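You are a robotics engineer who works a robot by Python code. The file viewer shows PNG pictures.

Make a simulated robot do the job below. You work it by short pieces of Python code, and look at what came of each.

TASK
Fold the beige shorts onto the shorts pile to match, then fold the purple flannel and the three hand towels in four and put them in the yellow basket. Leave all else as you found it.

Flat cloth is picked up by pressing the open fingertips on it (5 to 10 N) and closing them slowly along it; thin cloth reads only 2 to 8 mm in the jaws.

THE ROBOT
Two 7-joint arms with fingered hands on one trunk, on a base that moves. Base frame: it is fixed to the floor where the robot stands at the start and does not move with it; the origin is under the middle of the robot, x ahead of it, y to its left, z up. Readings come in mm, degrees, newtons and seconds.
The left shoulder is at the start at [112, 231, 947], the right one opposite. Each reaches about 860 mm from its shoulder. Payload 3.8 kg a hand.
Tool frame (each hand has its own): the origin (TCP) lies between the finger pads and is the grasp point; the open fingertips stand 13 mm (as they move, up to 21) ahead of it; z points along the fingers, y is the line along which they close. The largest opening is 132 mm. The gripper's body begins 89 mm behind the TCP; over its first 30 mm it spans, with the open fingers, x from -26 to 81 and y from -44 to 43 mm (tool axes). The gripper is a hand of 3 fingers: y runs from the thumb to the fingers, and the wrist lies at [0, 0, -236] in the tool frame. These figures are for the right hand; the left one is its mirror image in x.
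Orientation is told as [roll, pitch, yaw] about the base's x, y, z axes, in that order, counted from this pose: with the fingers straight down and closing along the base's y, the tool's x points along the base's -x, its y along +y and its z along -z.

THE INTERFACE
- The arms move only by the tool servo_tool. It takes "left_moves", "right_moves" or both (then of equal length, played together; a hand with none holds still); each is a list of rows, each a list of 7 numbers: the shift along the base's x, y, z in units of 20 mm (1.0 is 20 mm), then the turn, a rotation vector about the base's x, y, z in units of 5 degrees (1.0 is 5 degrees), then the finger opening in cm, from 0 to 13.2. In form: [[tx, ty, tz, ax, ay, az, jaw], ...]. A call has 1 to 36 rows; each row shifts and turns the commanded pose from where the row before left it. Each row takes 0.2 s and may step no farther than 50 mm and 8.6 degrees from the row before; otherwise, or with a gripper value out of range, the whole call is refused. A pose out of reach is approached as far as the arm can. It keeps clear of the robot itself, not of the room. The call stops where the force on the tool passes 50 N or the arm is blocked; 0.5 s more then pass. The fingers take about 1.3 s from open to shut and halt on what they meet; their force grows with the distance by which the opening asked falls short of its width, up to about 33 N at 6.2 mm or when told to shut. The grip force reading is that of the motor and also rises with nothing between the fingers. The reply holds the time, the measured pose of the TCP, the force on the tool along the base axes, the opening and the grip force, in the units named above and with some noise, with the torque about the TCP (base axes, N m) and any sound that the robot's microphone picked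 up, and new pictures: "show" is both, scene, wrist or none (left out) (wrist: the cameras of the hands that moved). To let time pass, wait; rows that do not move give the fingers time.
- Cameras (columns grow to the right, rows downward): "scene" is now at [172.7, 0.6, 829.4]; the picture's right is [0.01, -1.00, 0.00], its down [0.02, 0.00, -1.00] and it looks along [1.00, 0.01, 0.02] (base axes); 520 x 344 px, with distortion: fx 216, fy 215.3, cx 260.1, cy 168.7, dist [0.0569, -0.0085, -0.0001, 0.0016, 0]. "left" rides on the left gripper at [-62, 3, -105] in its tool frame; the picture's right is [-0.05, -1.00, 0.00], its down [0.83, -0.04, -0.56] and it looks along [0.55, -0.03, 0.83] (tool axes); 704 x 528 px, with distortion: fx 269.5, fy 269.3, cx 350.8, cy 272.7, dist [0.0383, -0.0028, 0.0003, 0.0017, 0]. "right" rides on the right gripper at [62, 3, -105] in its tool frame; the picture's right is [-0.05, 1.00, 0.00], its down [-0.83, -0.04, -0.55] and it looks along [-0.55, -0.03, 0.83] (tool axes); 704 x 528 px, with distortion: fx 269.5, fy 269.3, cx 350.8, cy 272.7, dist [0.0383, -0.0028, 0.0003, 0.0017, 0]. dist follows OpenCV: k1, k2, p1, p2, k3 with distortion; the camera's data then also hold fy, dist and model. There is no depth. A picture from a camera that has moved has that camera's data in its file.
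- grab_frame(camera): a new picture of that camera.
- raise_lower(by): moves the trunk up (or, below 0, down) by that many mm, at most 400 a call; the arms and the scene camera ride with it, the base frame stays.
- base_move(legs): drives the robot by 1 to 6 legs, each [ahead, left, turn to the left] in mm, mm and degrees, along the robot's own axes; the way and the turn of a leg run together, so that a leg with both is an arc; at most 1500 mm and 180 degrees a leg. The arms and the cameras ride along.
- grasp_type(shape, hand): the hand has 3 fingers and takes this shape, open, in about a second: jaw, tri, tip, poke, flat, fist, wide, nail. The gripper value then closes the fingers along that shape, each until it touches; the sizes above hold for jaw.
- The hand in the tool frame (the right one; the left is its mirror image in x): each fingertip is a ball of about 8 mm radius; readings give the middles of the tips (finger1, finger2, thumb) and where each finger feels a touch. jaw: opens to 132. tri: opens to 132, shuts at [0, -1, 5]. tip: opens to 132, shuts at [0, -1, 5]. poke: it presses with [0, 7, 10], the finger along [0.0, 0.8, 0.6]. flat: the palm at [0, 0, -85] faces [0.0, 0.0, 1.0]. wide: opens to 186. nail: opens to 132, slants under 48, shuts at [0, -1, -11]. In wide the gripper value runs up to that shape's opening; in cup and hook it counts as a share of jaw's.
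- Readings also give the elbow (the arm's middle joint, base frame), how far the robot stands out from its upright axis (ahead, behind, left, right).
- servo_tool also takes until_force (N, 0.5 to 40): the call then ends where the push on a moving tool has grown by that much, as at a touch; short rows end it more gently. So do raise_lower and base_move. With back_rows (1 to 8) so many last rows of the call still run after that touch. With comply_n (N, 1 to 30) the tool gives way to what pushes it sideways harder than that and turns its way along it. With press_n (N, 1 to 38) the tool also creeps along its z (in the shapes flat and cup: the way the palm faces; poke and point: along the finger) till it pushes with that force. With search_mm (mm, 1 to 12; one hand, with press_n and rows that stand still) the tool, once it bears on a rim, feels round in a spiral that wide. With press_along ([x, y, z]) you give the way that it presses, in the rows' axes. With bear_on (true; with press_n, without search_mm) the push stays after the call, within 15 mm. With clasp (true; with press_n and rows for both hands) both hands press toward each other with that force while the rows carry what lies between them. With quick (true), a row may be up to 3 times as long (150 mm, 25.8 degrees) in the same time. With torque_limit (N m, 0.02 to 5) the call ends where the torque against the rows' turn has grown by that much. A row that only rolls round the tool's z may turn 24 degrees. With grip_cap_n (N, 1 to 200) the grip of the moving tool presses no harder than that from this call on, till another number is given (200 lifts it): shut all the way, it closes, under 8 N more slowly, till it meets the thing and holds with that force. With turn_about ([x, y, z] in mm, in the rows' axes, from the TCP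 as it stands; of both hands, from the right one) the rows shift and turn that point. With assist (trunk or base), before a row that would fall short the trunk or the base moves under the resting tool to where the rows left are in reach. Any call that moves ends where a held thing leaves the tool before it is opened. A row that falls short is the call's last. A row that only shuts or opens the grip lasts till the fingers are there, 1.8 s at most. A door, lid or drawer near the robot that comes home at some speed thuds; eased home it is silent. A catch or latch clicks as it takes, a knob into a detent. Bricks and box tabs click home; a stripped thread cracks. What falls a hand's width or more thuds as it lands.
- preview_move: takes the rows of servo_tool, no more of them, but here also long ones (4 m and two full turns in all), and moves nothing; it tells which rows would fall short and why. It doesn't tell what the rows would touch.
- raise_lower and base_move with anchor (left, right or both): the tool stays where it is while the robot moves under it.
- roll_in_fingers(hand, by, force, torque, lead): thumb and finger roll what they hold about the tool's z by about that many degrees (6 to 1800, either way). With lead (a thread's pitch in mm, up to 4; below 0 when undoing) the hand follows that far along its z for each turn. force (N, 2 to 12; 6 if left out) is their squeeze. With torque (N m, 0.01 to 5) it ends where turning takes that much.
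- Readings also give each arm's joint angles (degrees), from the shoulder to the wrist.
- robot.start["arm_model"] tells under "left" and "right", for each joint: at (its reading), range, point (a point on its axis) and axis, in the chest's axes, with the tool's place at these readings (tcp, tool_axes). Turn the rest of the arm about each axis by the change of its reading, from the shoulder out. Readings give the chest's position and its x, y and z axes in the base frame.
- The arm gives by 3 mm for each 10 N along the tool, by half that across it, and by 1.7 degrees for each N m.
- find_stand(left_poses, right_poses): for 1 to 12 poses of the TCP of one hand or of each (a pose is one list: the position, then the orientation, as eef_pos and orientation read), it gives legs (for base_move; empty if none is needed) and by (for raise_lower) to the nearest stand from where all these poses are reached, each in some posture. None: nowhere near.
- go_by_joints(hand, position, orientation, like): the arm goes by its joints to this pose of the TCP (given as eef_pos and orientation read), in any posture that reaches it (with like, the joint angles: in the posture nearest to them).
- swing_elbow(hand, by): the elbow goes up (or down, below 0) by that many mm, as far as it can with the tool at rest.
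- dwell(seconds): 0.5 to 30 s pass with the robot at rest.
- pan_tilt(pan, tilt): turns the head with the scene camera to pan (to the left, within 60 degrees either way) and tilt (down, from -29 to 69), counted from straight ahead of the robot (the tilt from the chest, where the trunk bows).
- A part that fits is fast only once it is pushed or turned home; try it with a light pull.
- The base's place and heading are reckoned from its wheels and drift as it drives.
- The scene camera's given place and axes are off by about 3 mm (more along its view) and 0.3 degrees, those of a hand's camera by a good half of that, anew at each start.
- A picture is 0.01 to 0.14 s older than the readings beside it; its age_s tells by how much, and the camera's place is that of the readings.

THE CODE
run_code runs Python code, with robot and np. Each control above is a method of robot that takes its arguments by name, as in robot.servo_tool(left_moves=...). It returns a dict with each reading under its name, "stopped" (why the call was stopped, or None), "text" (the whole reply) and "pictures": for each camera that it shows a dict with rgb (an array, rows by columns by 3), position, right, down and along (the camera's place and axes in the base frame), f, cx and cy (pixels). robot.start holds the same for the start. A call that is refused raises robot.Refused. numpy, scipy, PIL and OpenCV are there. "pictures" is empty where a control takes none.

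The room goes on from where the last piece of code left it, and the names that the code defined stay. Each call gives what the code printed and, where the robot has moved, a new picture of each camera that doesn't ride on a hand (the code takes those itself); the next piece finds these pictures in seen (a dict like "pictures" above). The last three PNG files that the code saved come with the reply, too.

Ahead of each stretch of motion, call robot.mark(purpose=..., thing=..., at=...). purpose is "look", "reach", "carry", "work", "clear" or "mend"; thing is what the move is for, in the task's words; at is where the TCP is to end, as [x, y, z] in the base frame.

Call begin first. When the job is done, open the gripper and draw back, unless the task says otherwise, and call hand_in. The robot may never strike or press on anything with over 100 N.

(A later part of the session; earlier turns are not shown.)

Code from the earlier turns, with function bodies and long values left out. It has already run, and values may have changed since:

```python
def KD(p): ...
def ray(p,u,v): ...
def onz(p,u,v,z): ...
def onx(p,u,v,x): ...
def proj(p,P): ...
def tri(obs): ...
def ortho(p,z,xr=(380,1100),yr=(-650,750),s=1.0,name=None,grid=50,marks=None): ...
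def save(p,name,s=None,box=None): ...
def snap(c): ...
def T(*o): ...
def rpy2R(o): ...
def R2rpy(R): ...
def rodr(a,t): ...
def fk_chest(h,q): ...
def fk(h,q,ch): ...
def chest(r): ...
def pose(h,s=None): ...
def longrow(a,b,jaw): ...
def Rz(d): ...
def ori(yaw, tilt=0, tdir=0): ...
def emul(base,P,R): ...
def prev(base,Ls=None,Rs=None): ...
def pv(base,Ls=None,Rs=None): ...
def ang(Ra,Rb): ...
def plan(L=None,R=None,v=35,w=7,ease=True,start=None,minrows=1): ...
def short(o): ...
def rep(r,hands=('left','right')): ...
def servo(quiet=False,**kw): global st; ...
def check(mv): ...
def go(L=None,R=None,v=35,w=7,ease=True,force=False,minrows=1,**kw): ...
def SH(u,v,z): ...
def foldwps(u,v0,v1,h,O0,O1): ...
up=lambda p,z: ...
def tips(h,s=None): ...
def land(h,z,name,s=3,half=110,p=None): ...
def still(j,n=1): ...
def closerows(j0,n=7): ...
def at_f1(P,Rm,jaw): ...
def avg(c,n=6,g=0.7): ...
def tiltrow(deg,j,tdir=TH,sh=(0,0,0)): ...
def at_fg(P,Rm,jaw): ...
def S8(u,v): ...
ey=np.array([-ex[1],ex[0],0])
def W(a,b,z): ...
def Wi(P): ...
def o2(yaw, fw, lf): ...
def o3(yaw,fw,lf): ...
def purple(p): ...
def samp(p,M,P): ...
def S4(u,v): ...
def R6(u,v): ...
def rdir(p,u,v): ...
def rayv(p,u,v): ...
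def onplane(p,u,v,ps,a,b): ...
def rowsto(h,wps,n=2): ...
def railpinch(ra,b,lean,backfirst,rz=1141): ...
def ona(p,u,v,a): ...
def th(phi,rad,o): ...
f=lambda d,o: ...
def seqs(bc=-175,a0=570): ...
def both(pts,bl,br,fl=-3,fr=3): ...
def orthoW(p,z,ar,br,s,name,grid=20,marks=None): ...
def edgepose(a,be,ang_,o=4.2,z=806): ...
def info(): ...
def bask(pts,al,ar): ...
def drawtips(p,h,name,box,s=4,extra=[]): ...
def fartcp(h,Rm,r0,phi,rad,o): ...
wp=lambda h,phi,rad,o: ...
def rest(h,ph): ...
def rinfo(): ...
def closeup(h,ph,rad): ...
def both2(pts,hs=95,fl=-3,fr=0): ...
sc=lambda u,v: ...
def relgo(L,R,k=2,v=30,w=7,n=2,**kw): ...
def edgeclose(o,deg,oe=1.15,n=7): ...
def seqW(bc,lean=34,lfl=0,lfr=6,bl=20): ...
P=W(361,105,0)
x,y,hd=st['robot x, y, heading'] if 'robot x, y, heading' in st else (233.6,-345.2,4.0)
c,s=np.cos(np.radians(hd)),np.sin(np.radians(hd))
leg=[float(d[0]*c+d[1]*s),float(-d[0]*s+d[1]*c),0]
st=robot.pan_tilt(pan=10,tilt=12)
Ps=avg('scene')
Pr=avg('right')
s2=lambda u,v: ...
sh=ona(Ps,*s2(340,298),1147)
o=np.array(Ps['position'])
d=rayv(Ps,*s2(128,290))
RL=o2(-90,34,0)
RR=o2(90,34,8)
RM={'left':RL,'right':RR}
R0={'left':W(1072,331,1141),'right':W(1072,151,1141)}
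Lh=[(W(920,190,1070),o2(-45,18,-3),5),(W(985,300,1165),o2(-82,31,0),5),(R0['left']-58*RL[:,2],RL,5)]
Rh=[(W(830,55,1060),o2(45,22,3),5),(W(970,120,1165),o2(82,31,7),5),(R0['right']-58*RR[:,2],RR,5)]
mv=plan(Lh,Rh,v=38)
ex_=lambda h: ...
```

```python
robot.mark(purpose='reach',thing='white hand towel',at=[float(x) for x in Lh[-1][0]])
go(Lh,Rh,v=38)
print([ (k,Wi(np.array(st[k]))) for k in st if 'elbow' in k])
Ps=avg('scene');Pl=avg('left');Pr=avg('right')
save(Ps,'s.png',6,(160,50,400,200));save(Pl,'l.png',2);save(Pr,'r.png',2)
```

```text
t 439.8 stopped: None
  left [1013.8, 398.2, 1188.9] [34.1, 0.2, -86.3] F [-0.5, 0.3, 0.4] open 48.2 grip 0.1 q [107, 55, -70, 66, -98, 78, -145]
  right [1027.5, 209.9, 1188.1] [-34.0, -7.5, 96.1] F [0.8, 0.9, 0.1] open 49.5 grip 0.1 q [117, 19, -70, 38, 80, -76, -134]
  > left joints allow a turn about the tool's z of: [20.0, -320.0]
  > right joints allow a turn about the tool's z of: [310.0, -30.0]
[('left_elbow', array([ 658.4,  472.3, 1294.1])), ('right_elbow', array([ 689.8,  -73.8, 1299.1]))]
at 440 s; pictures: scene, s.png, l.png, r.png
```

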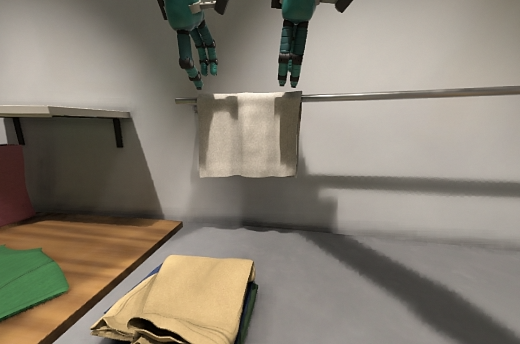

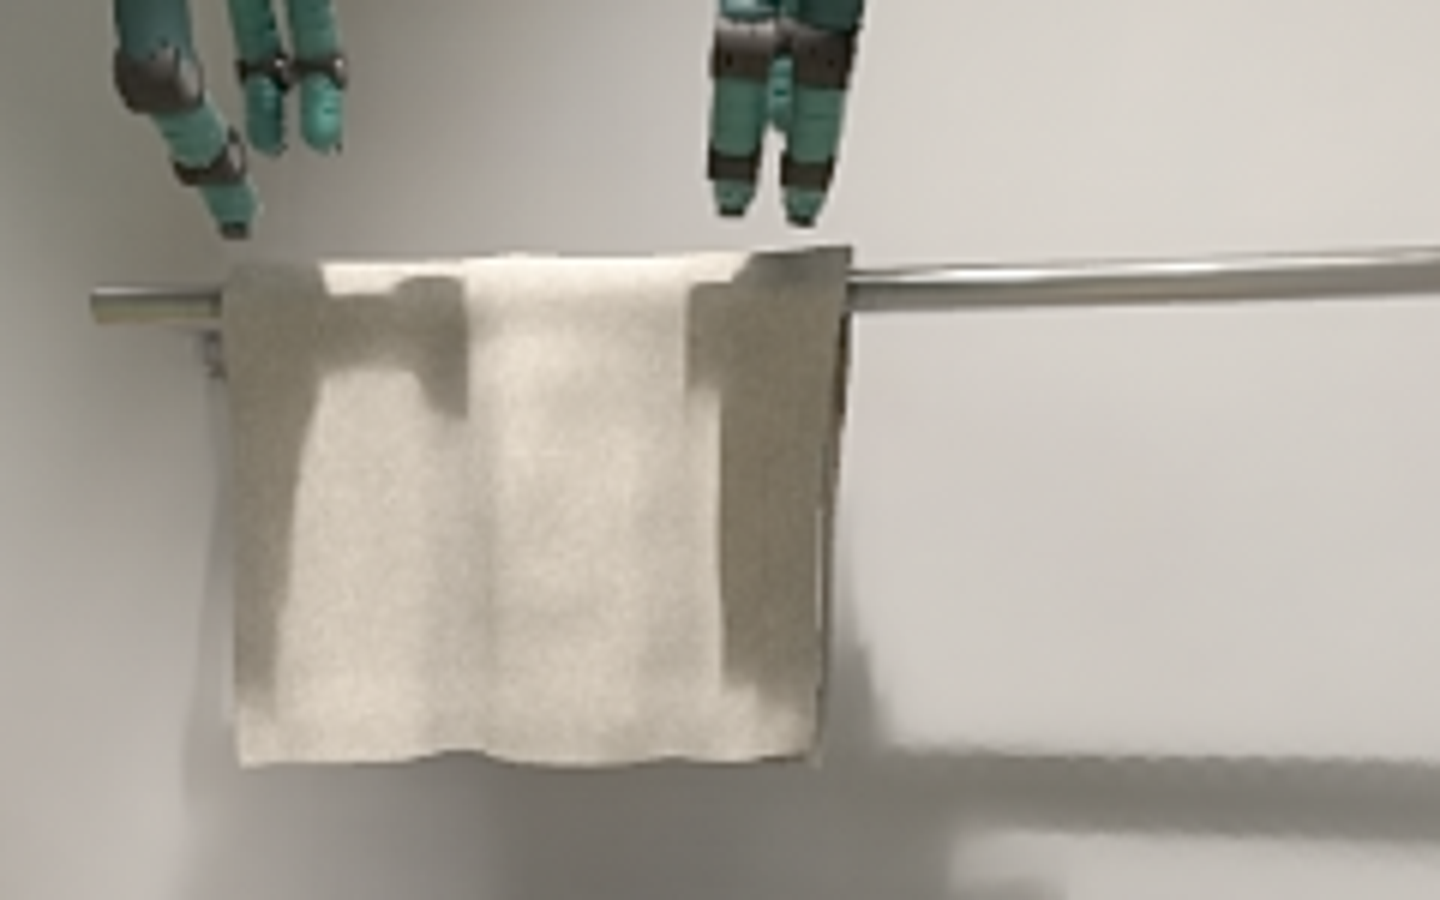

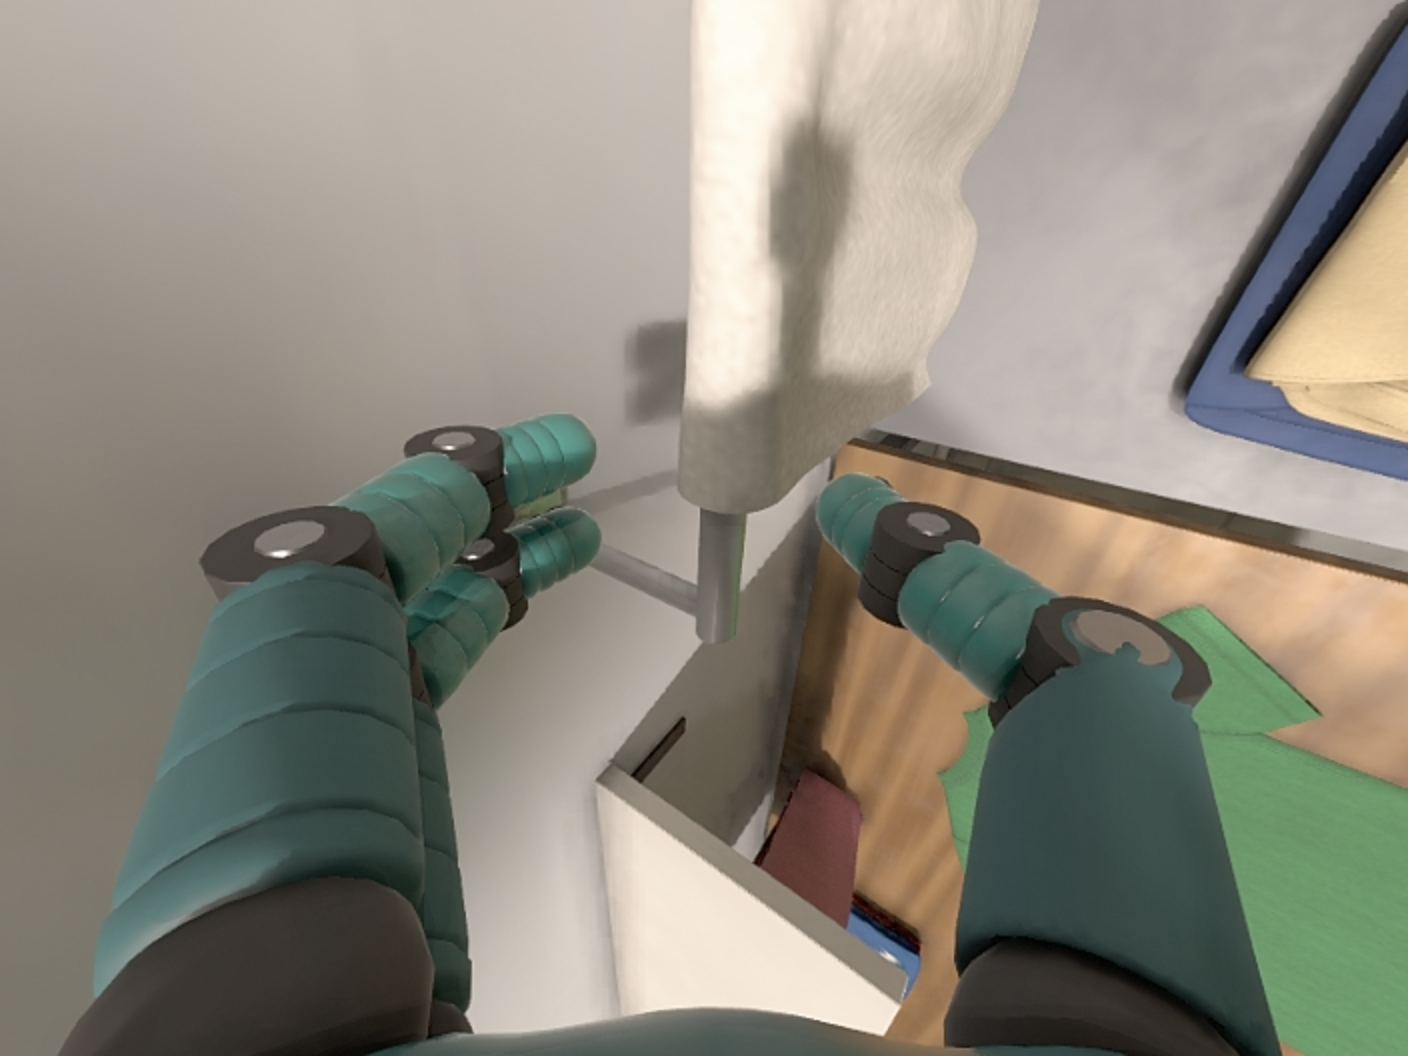

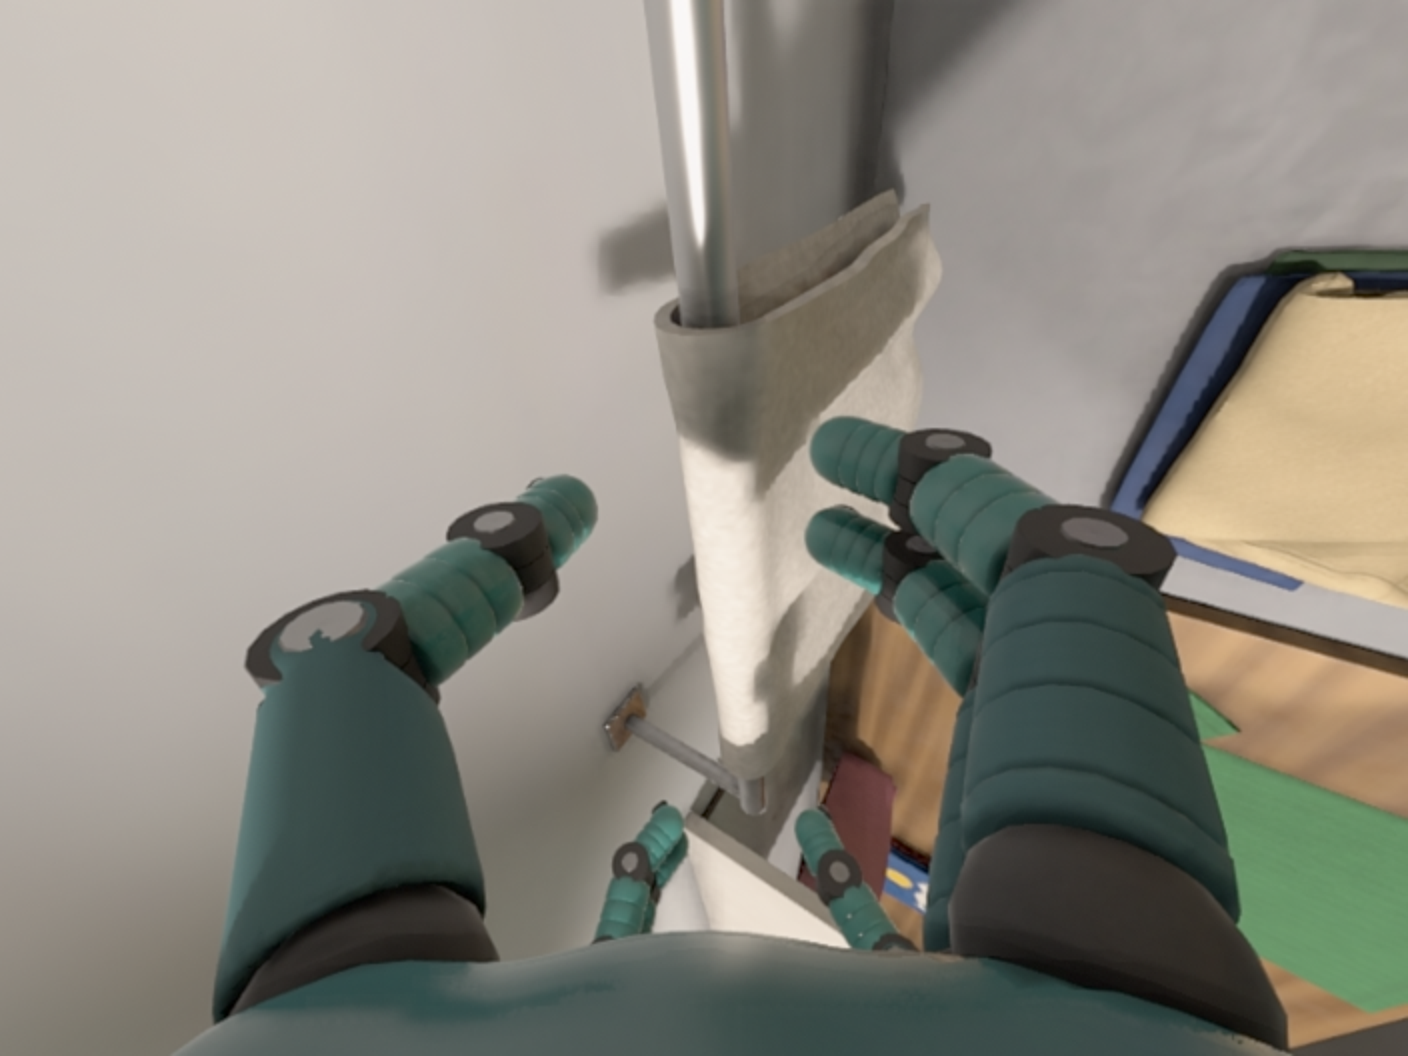

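```python
sc=lambda u,v:(160+u/6,50+v/6)
A,B=sc(92,306),sc(1430,271)
for nm,p,pts in (('R',Pr,[(685,20),(708,315),(752,795)]),('L',Pl,[(722-7,520),(716-7,630)])):
    for u,v in pts: print(nm,u,v,Wi(onplane(p,u/2,v/2,Ps,A,B)))
print('top corners',ona(Ps,*sc(222,285),1066),ona(Ps,*sc(850,250),1068))
print('left edge top',Wi(onz(Pl,722/2,513/2,1152)), 'right edge top',Wi(onz(Pr,705/2,331/2,1152)))
X,e=tri([(Ps,*sc(808,752)),(Pr,929/2,205/2)]);print('front right',Wi(X),e)
X,e=tri([(Ps,*sc(821,767)),(Pr,893/2,191/2)]);print('back right',Wi(X),e)
X,e=tri([(Ps,*sc(241,767)),(Pl,(930-7)/2,386/2)]);print('front left',Wi(X),e)
for u,v in [(241,767),(350,765),(460,753),(570,767),(680,758),(740,762),(808,752)]: print(u,v,ona(Ps,*sc(u,v),1056))
print('back hem at',ona(Ps,*sc(460,757),1078))
save(Ps,'s.png',12,(190,160,310,190));save(Pr,'r.png',8,(400,70,500,160));save(Pl,'l.png',8,(410,140,510,230))
```

```text
R 685 20 [1067.3   61.7 1140.6]
R 708 315 [1067.2  117.4 1140.5]
R 752 795 [1063.6  404.6 1139.7]
L 715 520 [1062.7  365.9 1139.7]
L 709 630 [1061.7  417.  1139.5]
top corners [1066.   363.3 1147.5] [1068.   116.3 1155. ]
left edge top [1053.1  354.  1152. ] right edge top [1060.6  116.8 1152. ]
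front right [1059.7  125.1  966.8] [0.3 0.9]
back right [1080.4  120.8  955.8] [0.6 1.8]
front left [1044.4  358.   953.3] [0.2 0.4]
241 767 [1056.   363.4  950.1]
350 765 [1056.   314.3  953.3]
460 753 [1056.   266.1  960.7]
570 767 [1056.   219.6  956.9]
680 758 [1056.   174.6  962.8]
740 762 [1056.   150.7  962.2]
808 752 [1056.   124.3  967.6]
back hem at [1078.   272.9  953.2]
at 440 s; pictures: s.png, r.png, l.png
```

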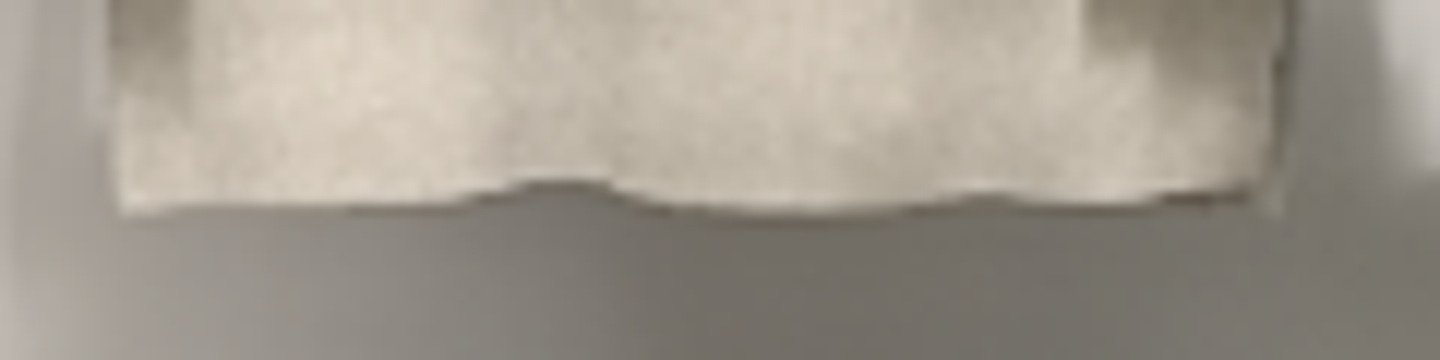

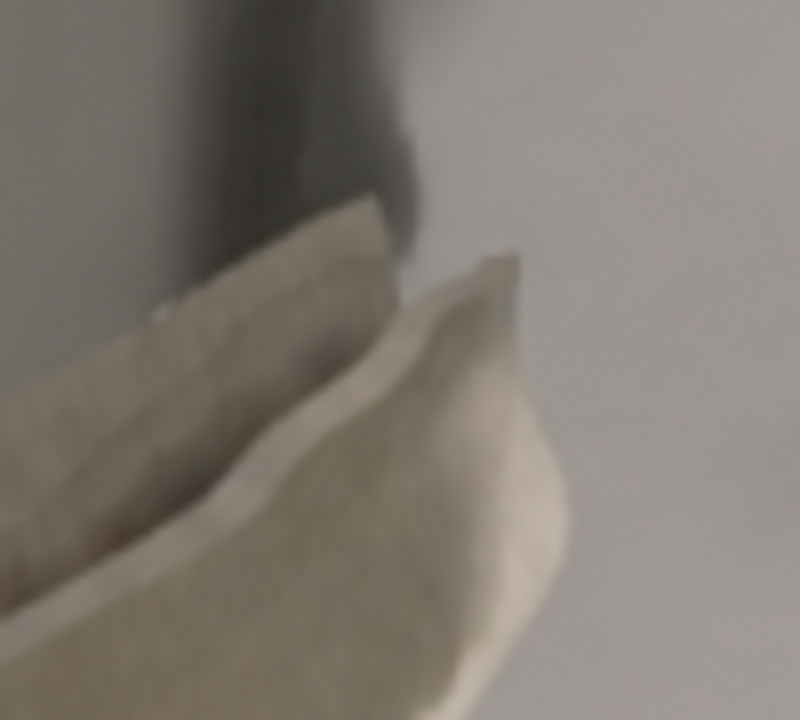

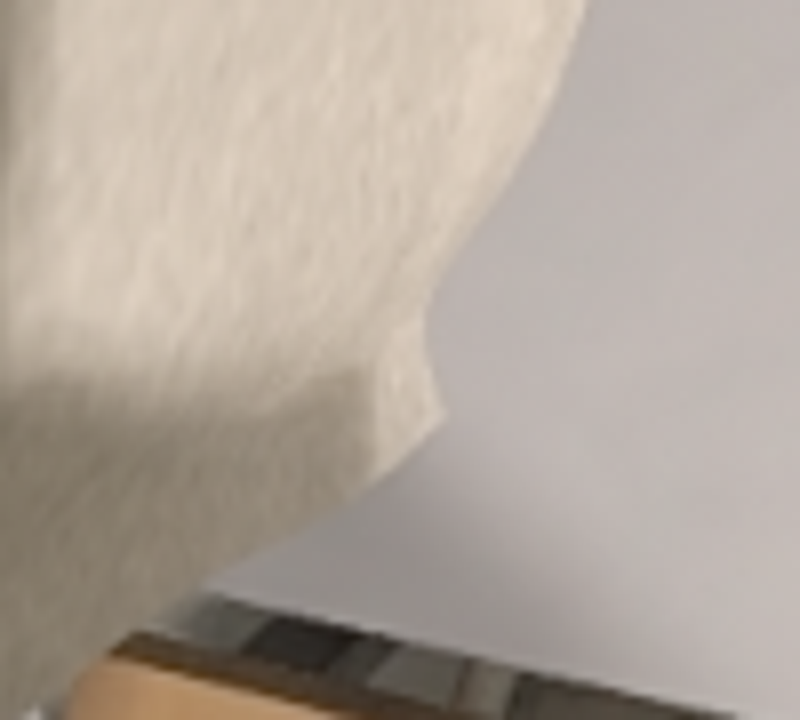

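```python
R0={'left':W(1064.3,330,1140.3),'right':W(1065.8,147,1140.3)}
L=[wp('left',40,40,5),wp('left',54,29,5),wp('left',56,19,5)]
R=[wp('right',56,34,5),wp('right',89,29,5),wp('right',95,18.3,5)]
robot.mark(purpose='reach',thing='white hand towel',at=[float(x) for x in L[-1][0]])
go(L,R,v=16,minrows=8,grip_cap_n=9);rinfo()
Ps=avg('scene');Pr=avg('right')
save(Ps,'s.png',6,(160,50,400,200));save(Pr,'r.png',3,(150,60,550,390))
```

```text
t 442.0 stopped: None
  left [1027.7, 397.6, 1135.9] [34.2, 0.1, -86.2] F [0.6, 0.4, 0.0] open 48.5 grip 0.0 q [103, 54, -71, 67, -101, 73, -144]
  right [1044.7, 213.9, 1123.6] [-34.5, -7.6, 96.1] F [2.1, 0.2, 0.3] open 51.0 grip 0.2 q [111, 18, -71, 40, 76, -71, -132]
  > left joints allow a turn about the tool's z of: [20.0, -320.0]
  > right joints allow a turn about the tool's z of: [310.0, -40.0]
left far(r,phi) (19.9, 62) near (47.7, -124) F [0.6 0.4 0. ] open 48.5 grip 0.0
right far(r,phi) (22.6, 89) near (51.9, -138) F [2.1 0.1 0.3] open 51.0 grip 0.2
[]
at 443 s; pictures: scene, s.png, r.png
```

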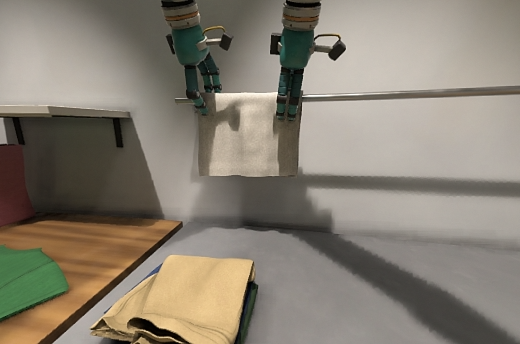

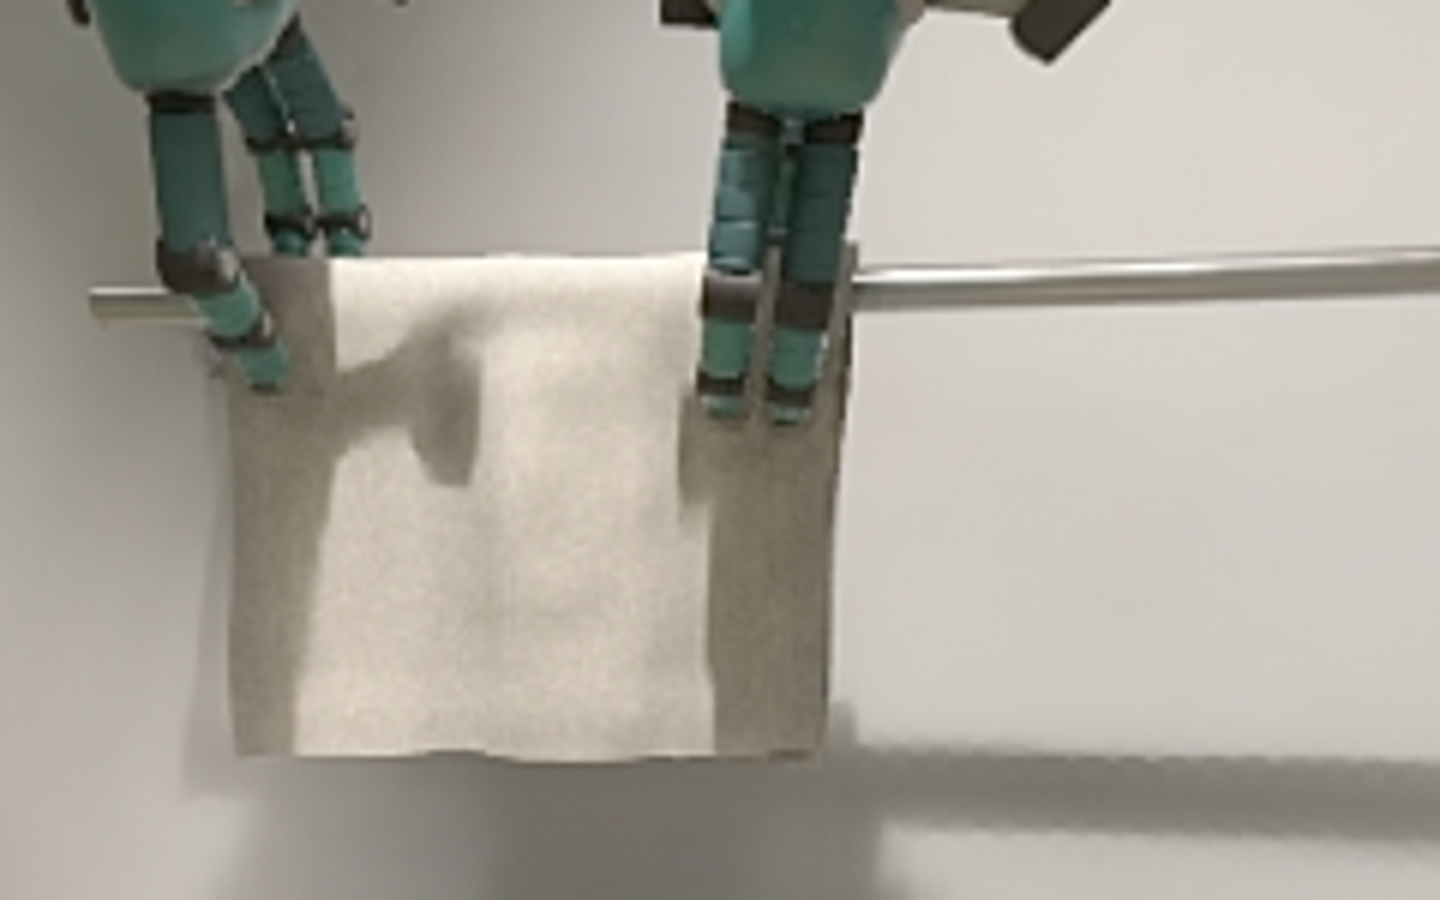

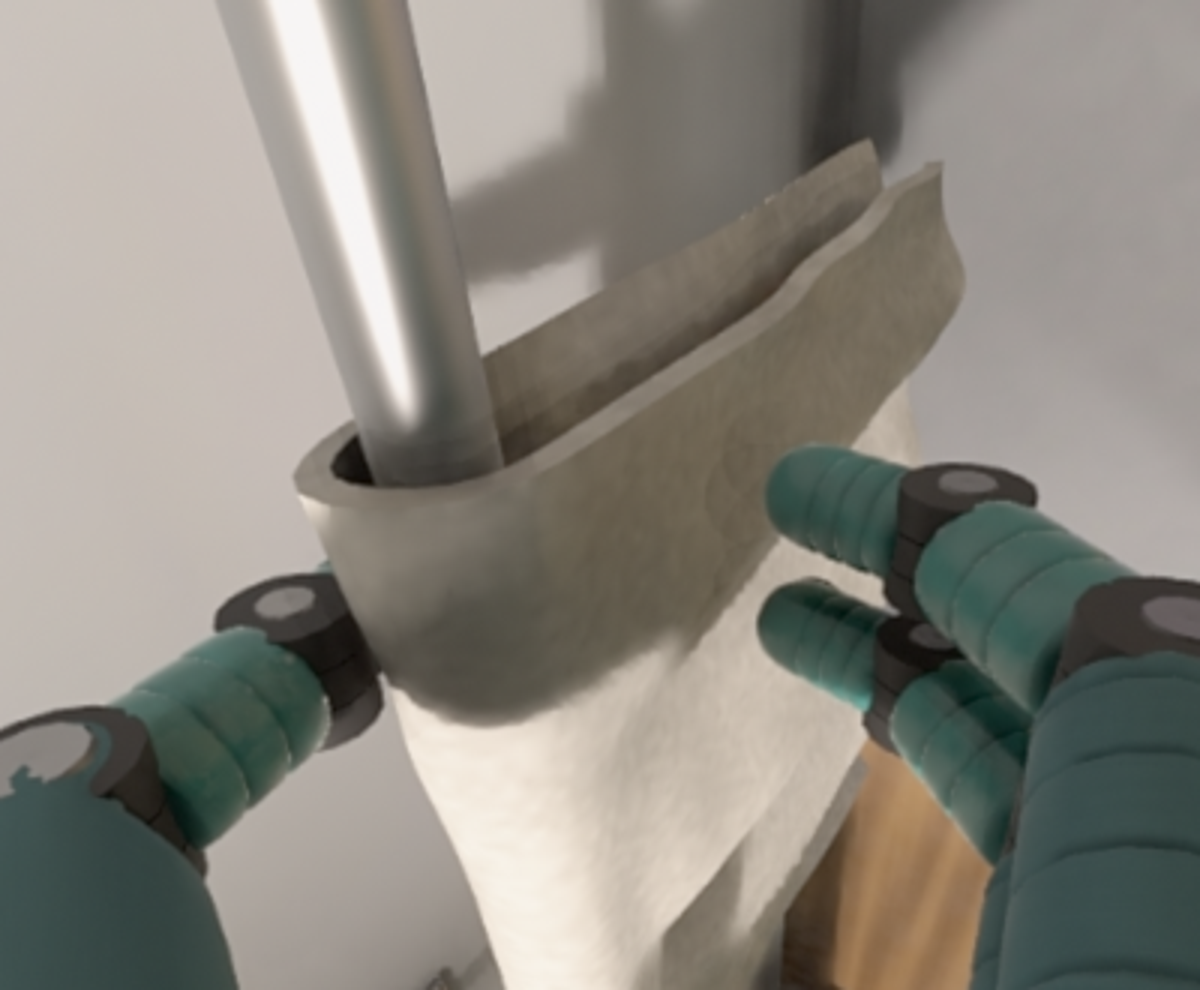

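```python
L=[wp('left',61,18.3,5),wp('left',56,18.3,5),wp('left',52,18.3,5),wp('left',48,18.3,5)]
R=[wp('right',86,19.3,5),wp('right',74,18.8,5),wp('right',62,18.3,5),wp('right',50,18,5)]
robot.mark(purpose='work',thing='white hand towel',at=[float(x) for x in L[-1][0]])
mv={'left_moves':rowsto('left',L,1),'right_moves':rowsto('right',R,1)}
c=check(mv);print(c)
if 'every row' in c: servo(**mv);rinfo()
Ps=avg('scene');Pr=avg('right');Pl=avg('left')
save(Ps,'s.png',6,(160,50,400,200));save(Pr,'r.png',3,(150,60,550,390));save(Pl,'l.png',3,(150,100,550,430))
```

```text
every row is in reach
t 444.7 stopped: None
  left [1023.3, 398.6, 1140.1] [33.7, -0.5, -86.2] F [0.2, 0.0, 1.7] open 49.4 grip 0.0 q [103, 54, -71, 67, -100, 74, -144]
  right [1036.6, 215.5, 1137.0] [-34.5, -7.5, 96.3] F [4.8, -0.2, 3.8] open 49.5 grip 0.0 q [112, 19, -73, 42, 79, -71, -130]
  > left joints allow a turn about the tool's z of: [30.0, -320.0]
  > right joints allow a turn about the tool's z of: [310.0, -40.0]
left far(r,phi) (19.2, 43) near (49.3, -117) F [ 0.2 -0.   1.7] open 49.4 grip 0.0
right far(r,phi) (17.7, 46) near (49.6, -121) F [ 4.8 -0.5  3.8] open 49.5 grip 0.0
[]
at 449 s; pictures: scene, s.png, r.png, l.png
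```

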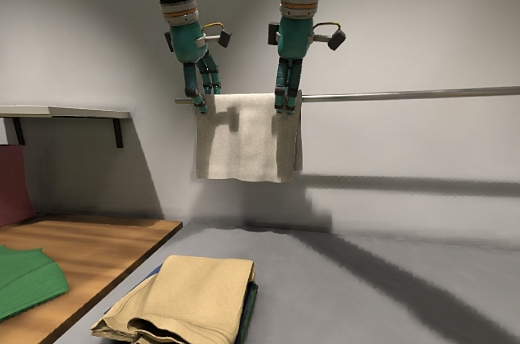

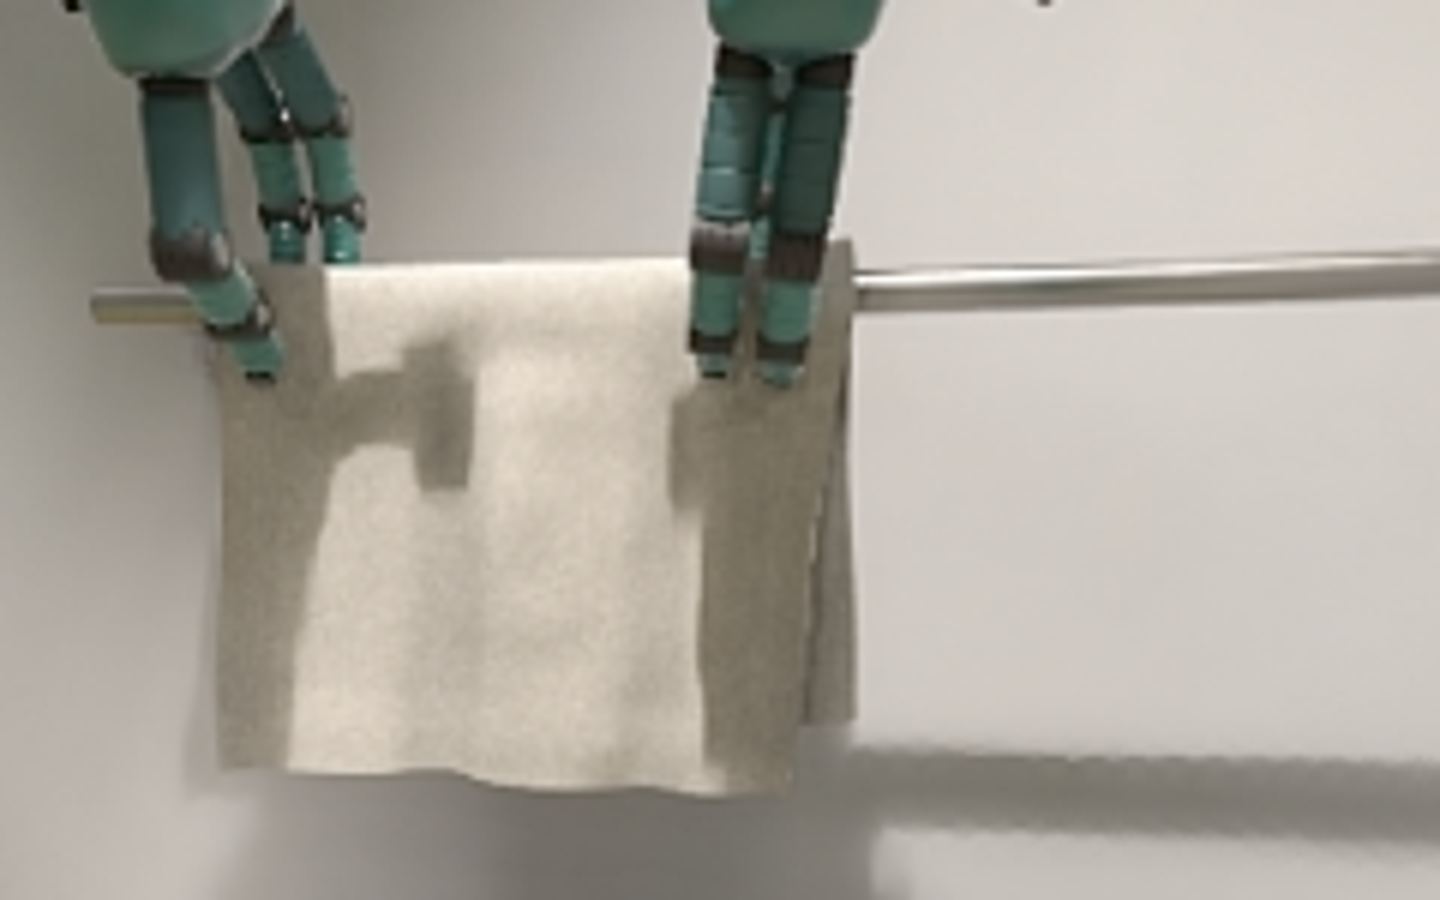

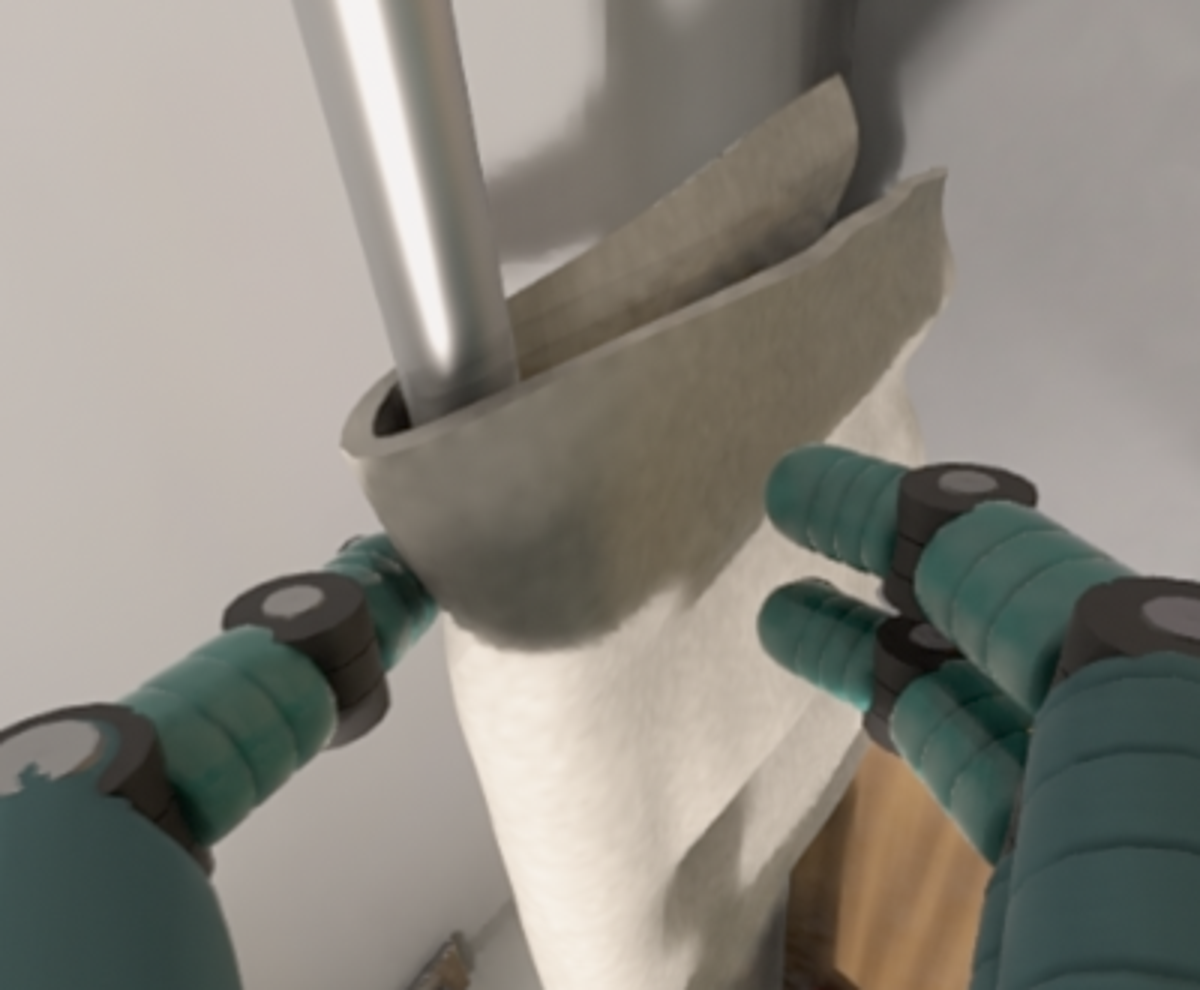

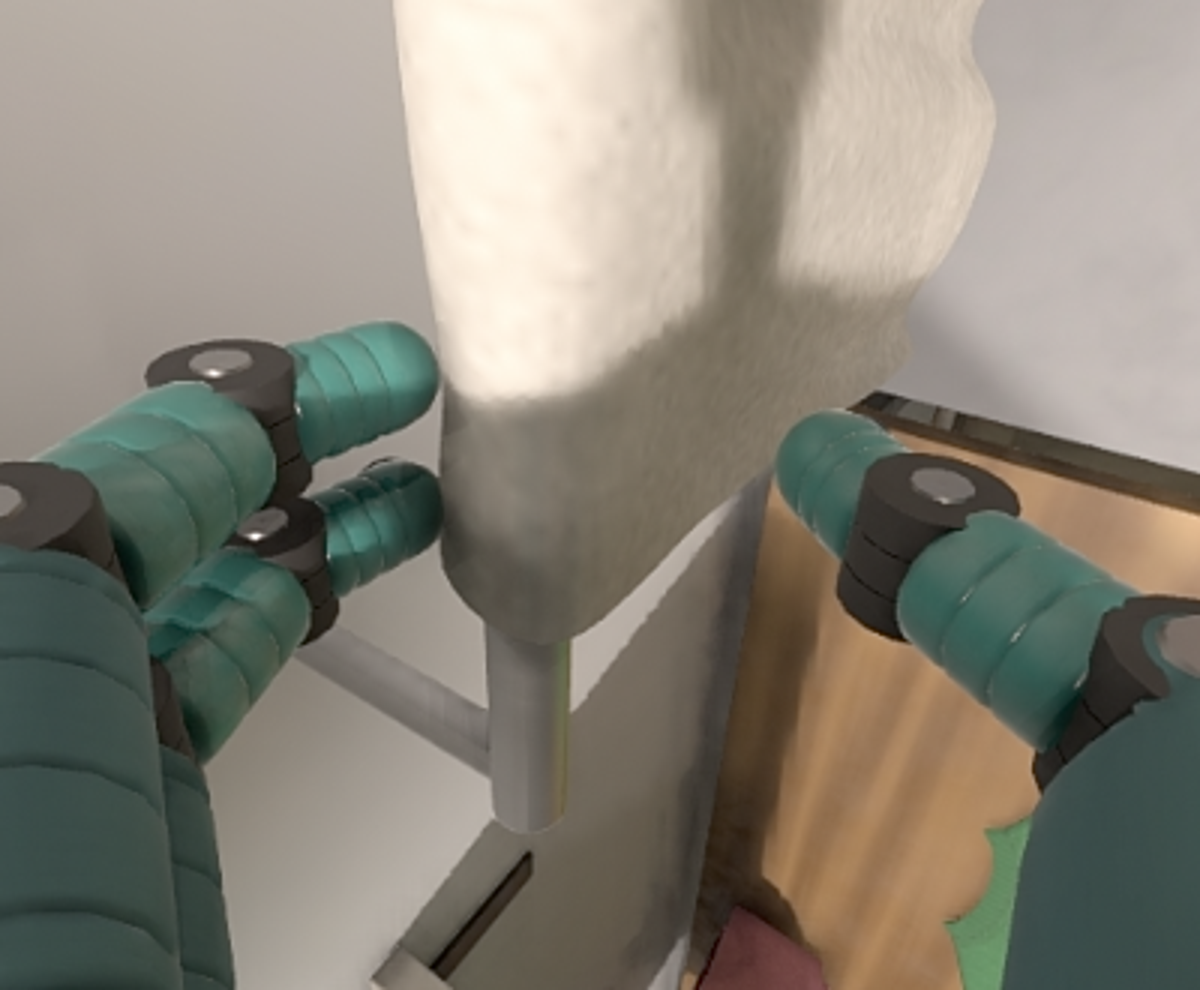

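```python
def closeup2(h,ph,rad,dz=6.5):
    Z=RM[h][:,2];e=R0[h]-dz*Z
    return [wp(h,ph,rad,3.6),wp(h,ph,rad,2.2),(e,RM[h],1.5),(e,RM[h],0.8),(e-4*Z,RM[h],0.4),(e-13*Z,RM[h],0),(e-27*Z,RM[h],0)]
L=closeup2('left',46,18.5,7);R=closeup2('right',58,18.3,5)
robot.mark(purpose='reach',thing='white hand towel',at=[float(x) for x in L[-1][0]])
mv={'left_moves':rowsto('left',L,2),'right_moves':rowsto('right',R,2)}
c=check(mv);print(c)
if 'every row' in c:
    servo(**mv,grip_cap_n=9);rinfo()
Ps=avg('scene');Pl=avg('left');Pr=avg('right')
save(Ps,'s.png',6,(160,50,400,200));save(Pl,'l.png',3,(150,100,550,430));save(Pr,'r.png',3,(150,60,550,390))
```

```text
every row is in reach
t 452.6 stopped: None
  left [1020.9, 394.5, 1170.2] [34.1, 0.2, -86.3] F [-0.6, -0.5, 0.2] open 13.4 grip 9.1 q [105, 54, -71, 65, -100, 76, -144]
  right [1034.9, 209.2, 1164.9] [-33.8, -7.4, 95.8] F [-0.8, 0.8, -0.5] open 10.3 grip 9.1 q [115, 18, -71, 37, 80, -74, -134]
  > left joints allow a turn about the tool's z of: [20.0, -320.0]
  > right joints allow a turn about the tool's z of: [310.0, -40.0]
left far(r,phi) (34.2, -15) near (35.9, -49) F [-0.6 -0.5  0.2] open 13.4 grip 9.1
right far(r,phi) (30.1, -21) near (30.4, -60) F [-0.7  0.8 -0.5] open 10.3 grip 9.1
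[]
at 455 s; pictures: scene, s.png, l.png, r.png
```

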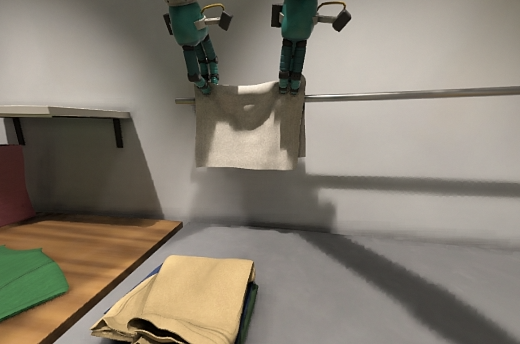

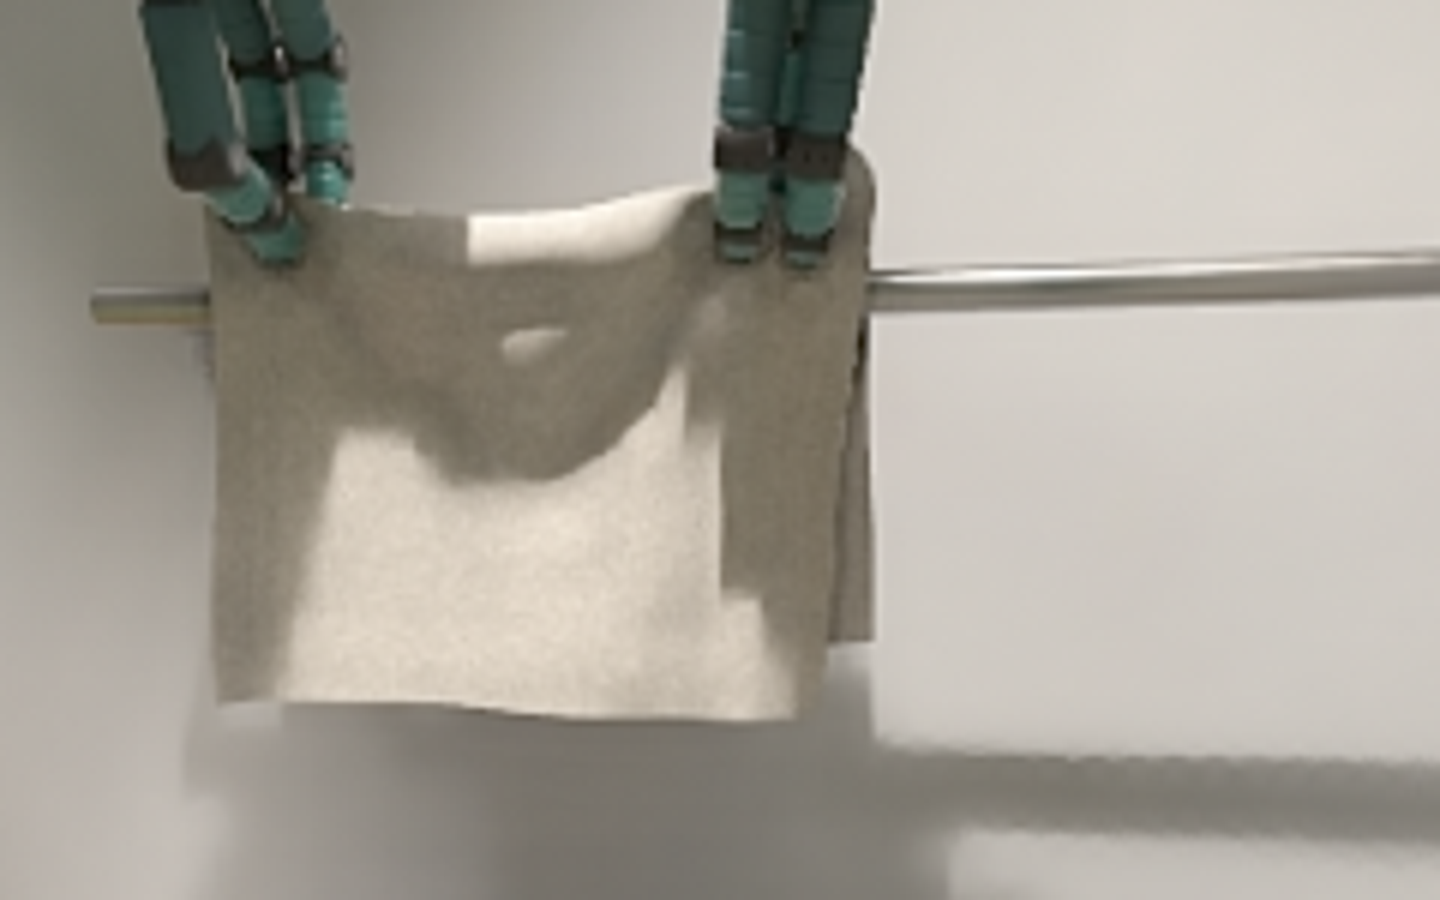

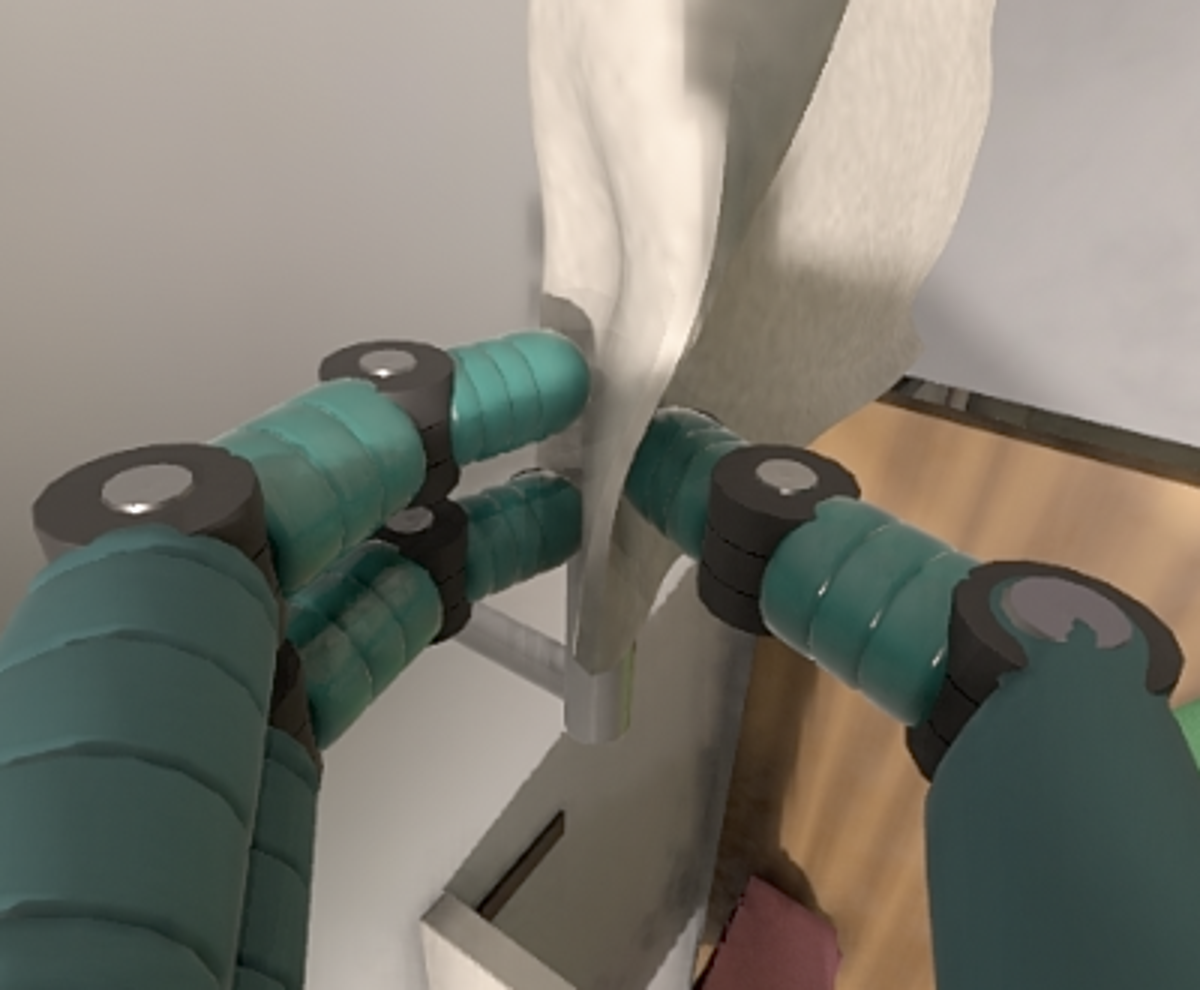

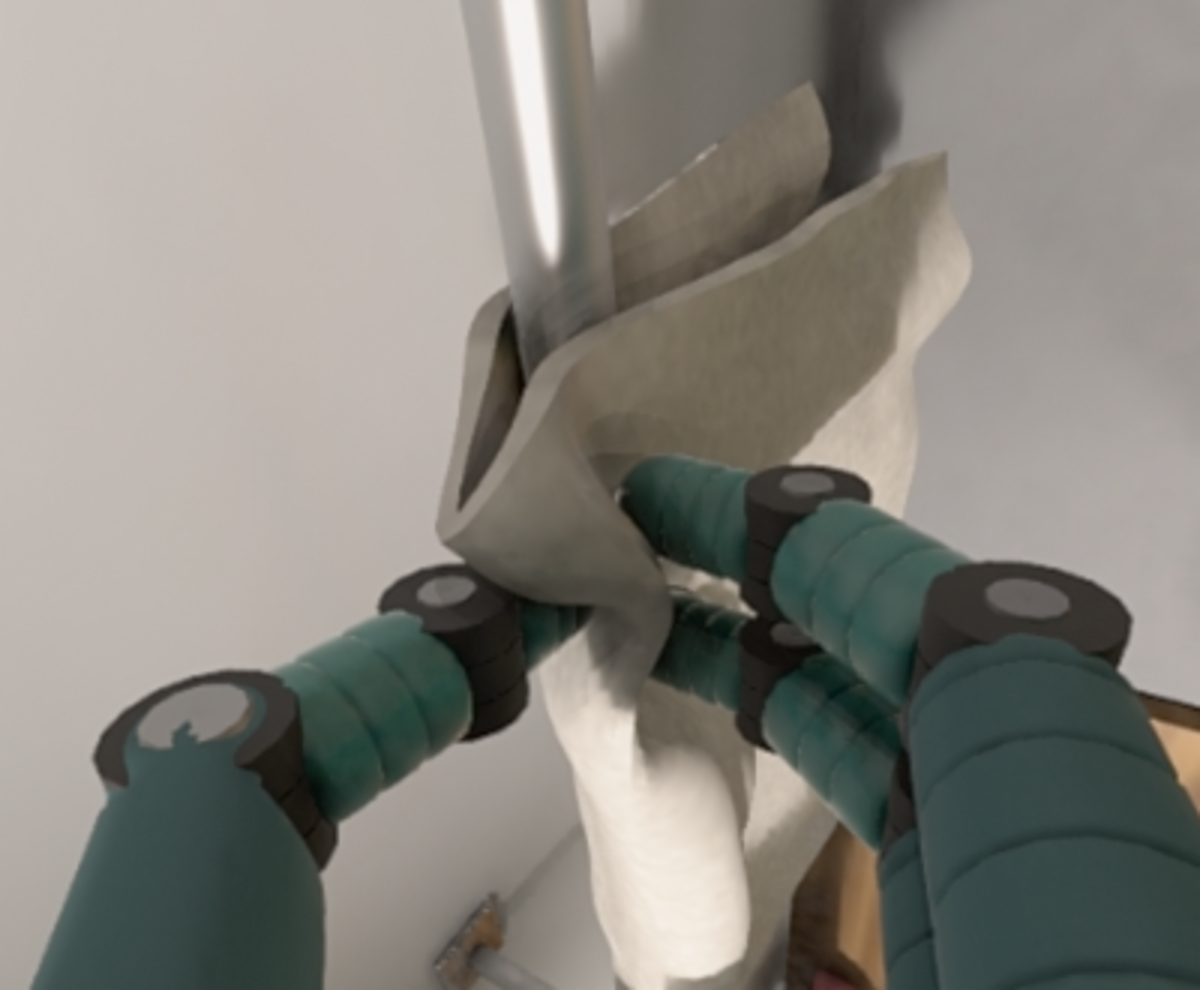

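```python
print(Wi(pose('left')[0]),Wi(pose('right')[0]))
def both3(pts,hs=96.5):
    return [(W(a,bc+hs,z),o2(-90,f,fl),0) for a,bc,z,f,fl,fr in pts],[(W(a,bc-hs,z),o2(90,f,fr),0) for a,bc,z,f,fl,fr in pts]
bc=-45
pts=[(1027,235,1188,36,0,7),(978,232,1190,38,0,6),(918,215,1150,34,0,5),(892,140,1102,28,0,3),(905,30,1070,26,-2,1),(936,bc,1014,24,-3,0)]
lay=[(932,bc,984,25,-3,0),(898,bc,968,28,-3,0),(854,bc,934,31,-3,0),(807,bc,884,33,-3,0),(767,bc,834,33,-3,0),(744,bc,808,33,-3,0)]
L,R=both3(pts);L2,R2=both3(lay)
print(check(plan(L+L2,R+R2,v=28)))
```

```text
[1044.2  327.8 1170.2] [1046.2  142.  1164.9]
every row is in reach
at 455 s; pictures: scene
```

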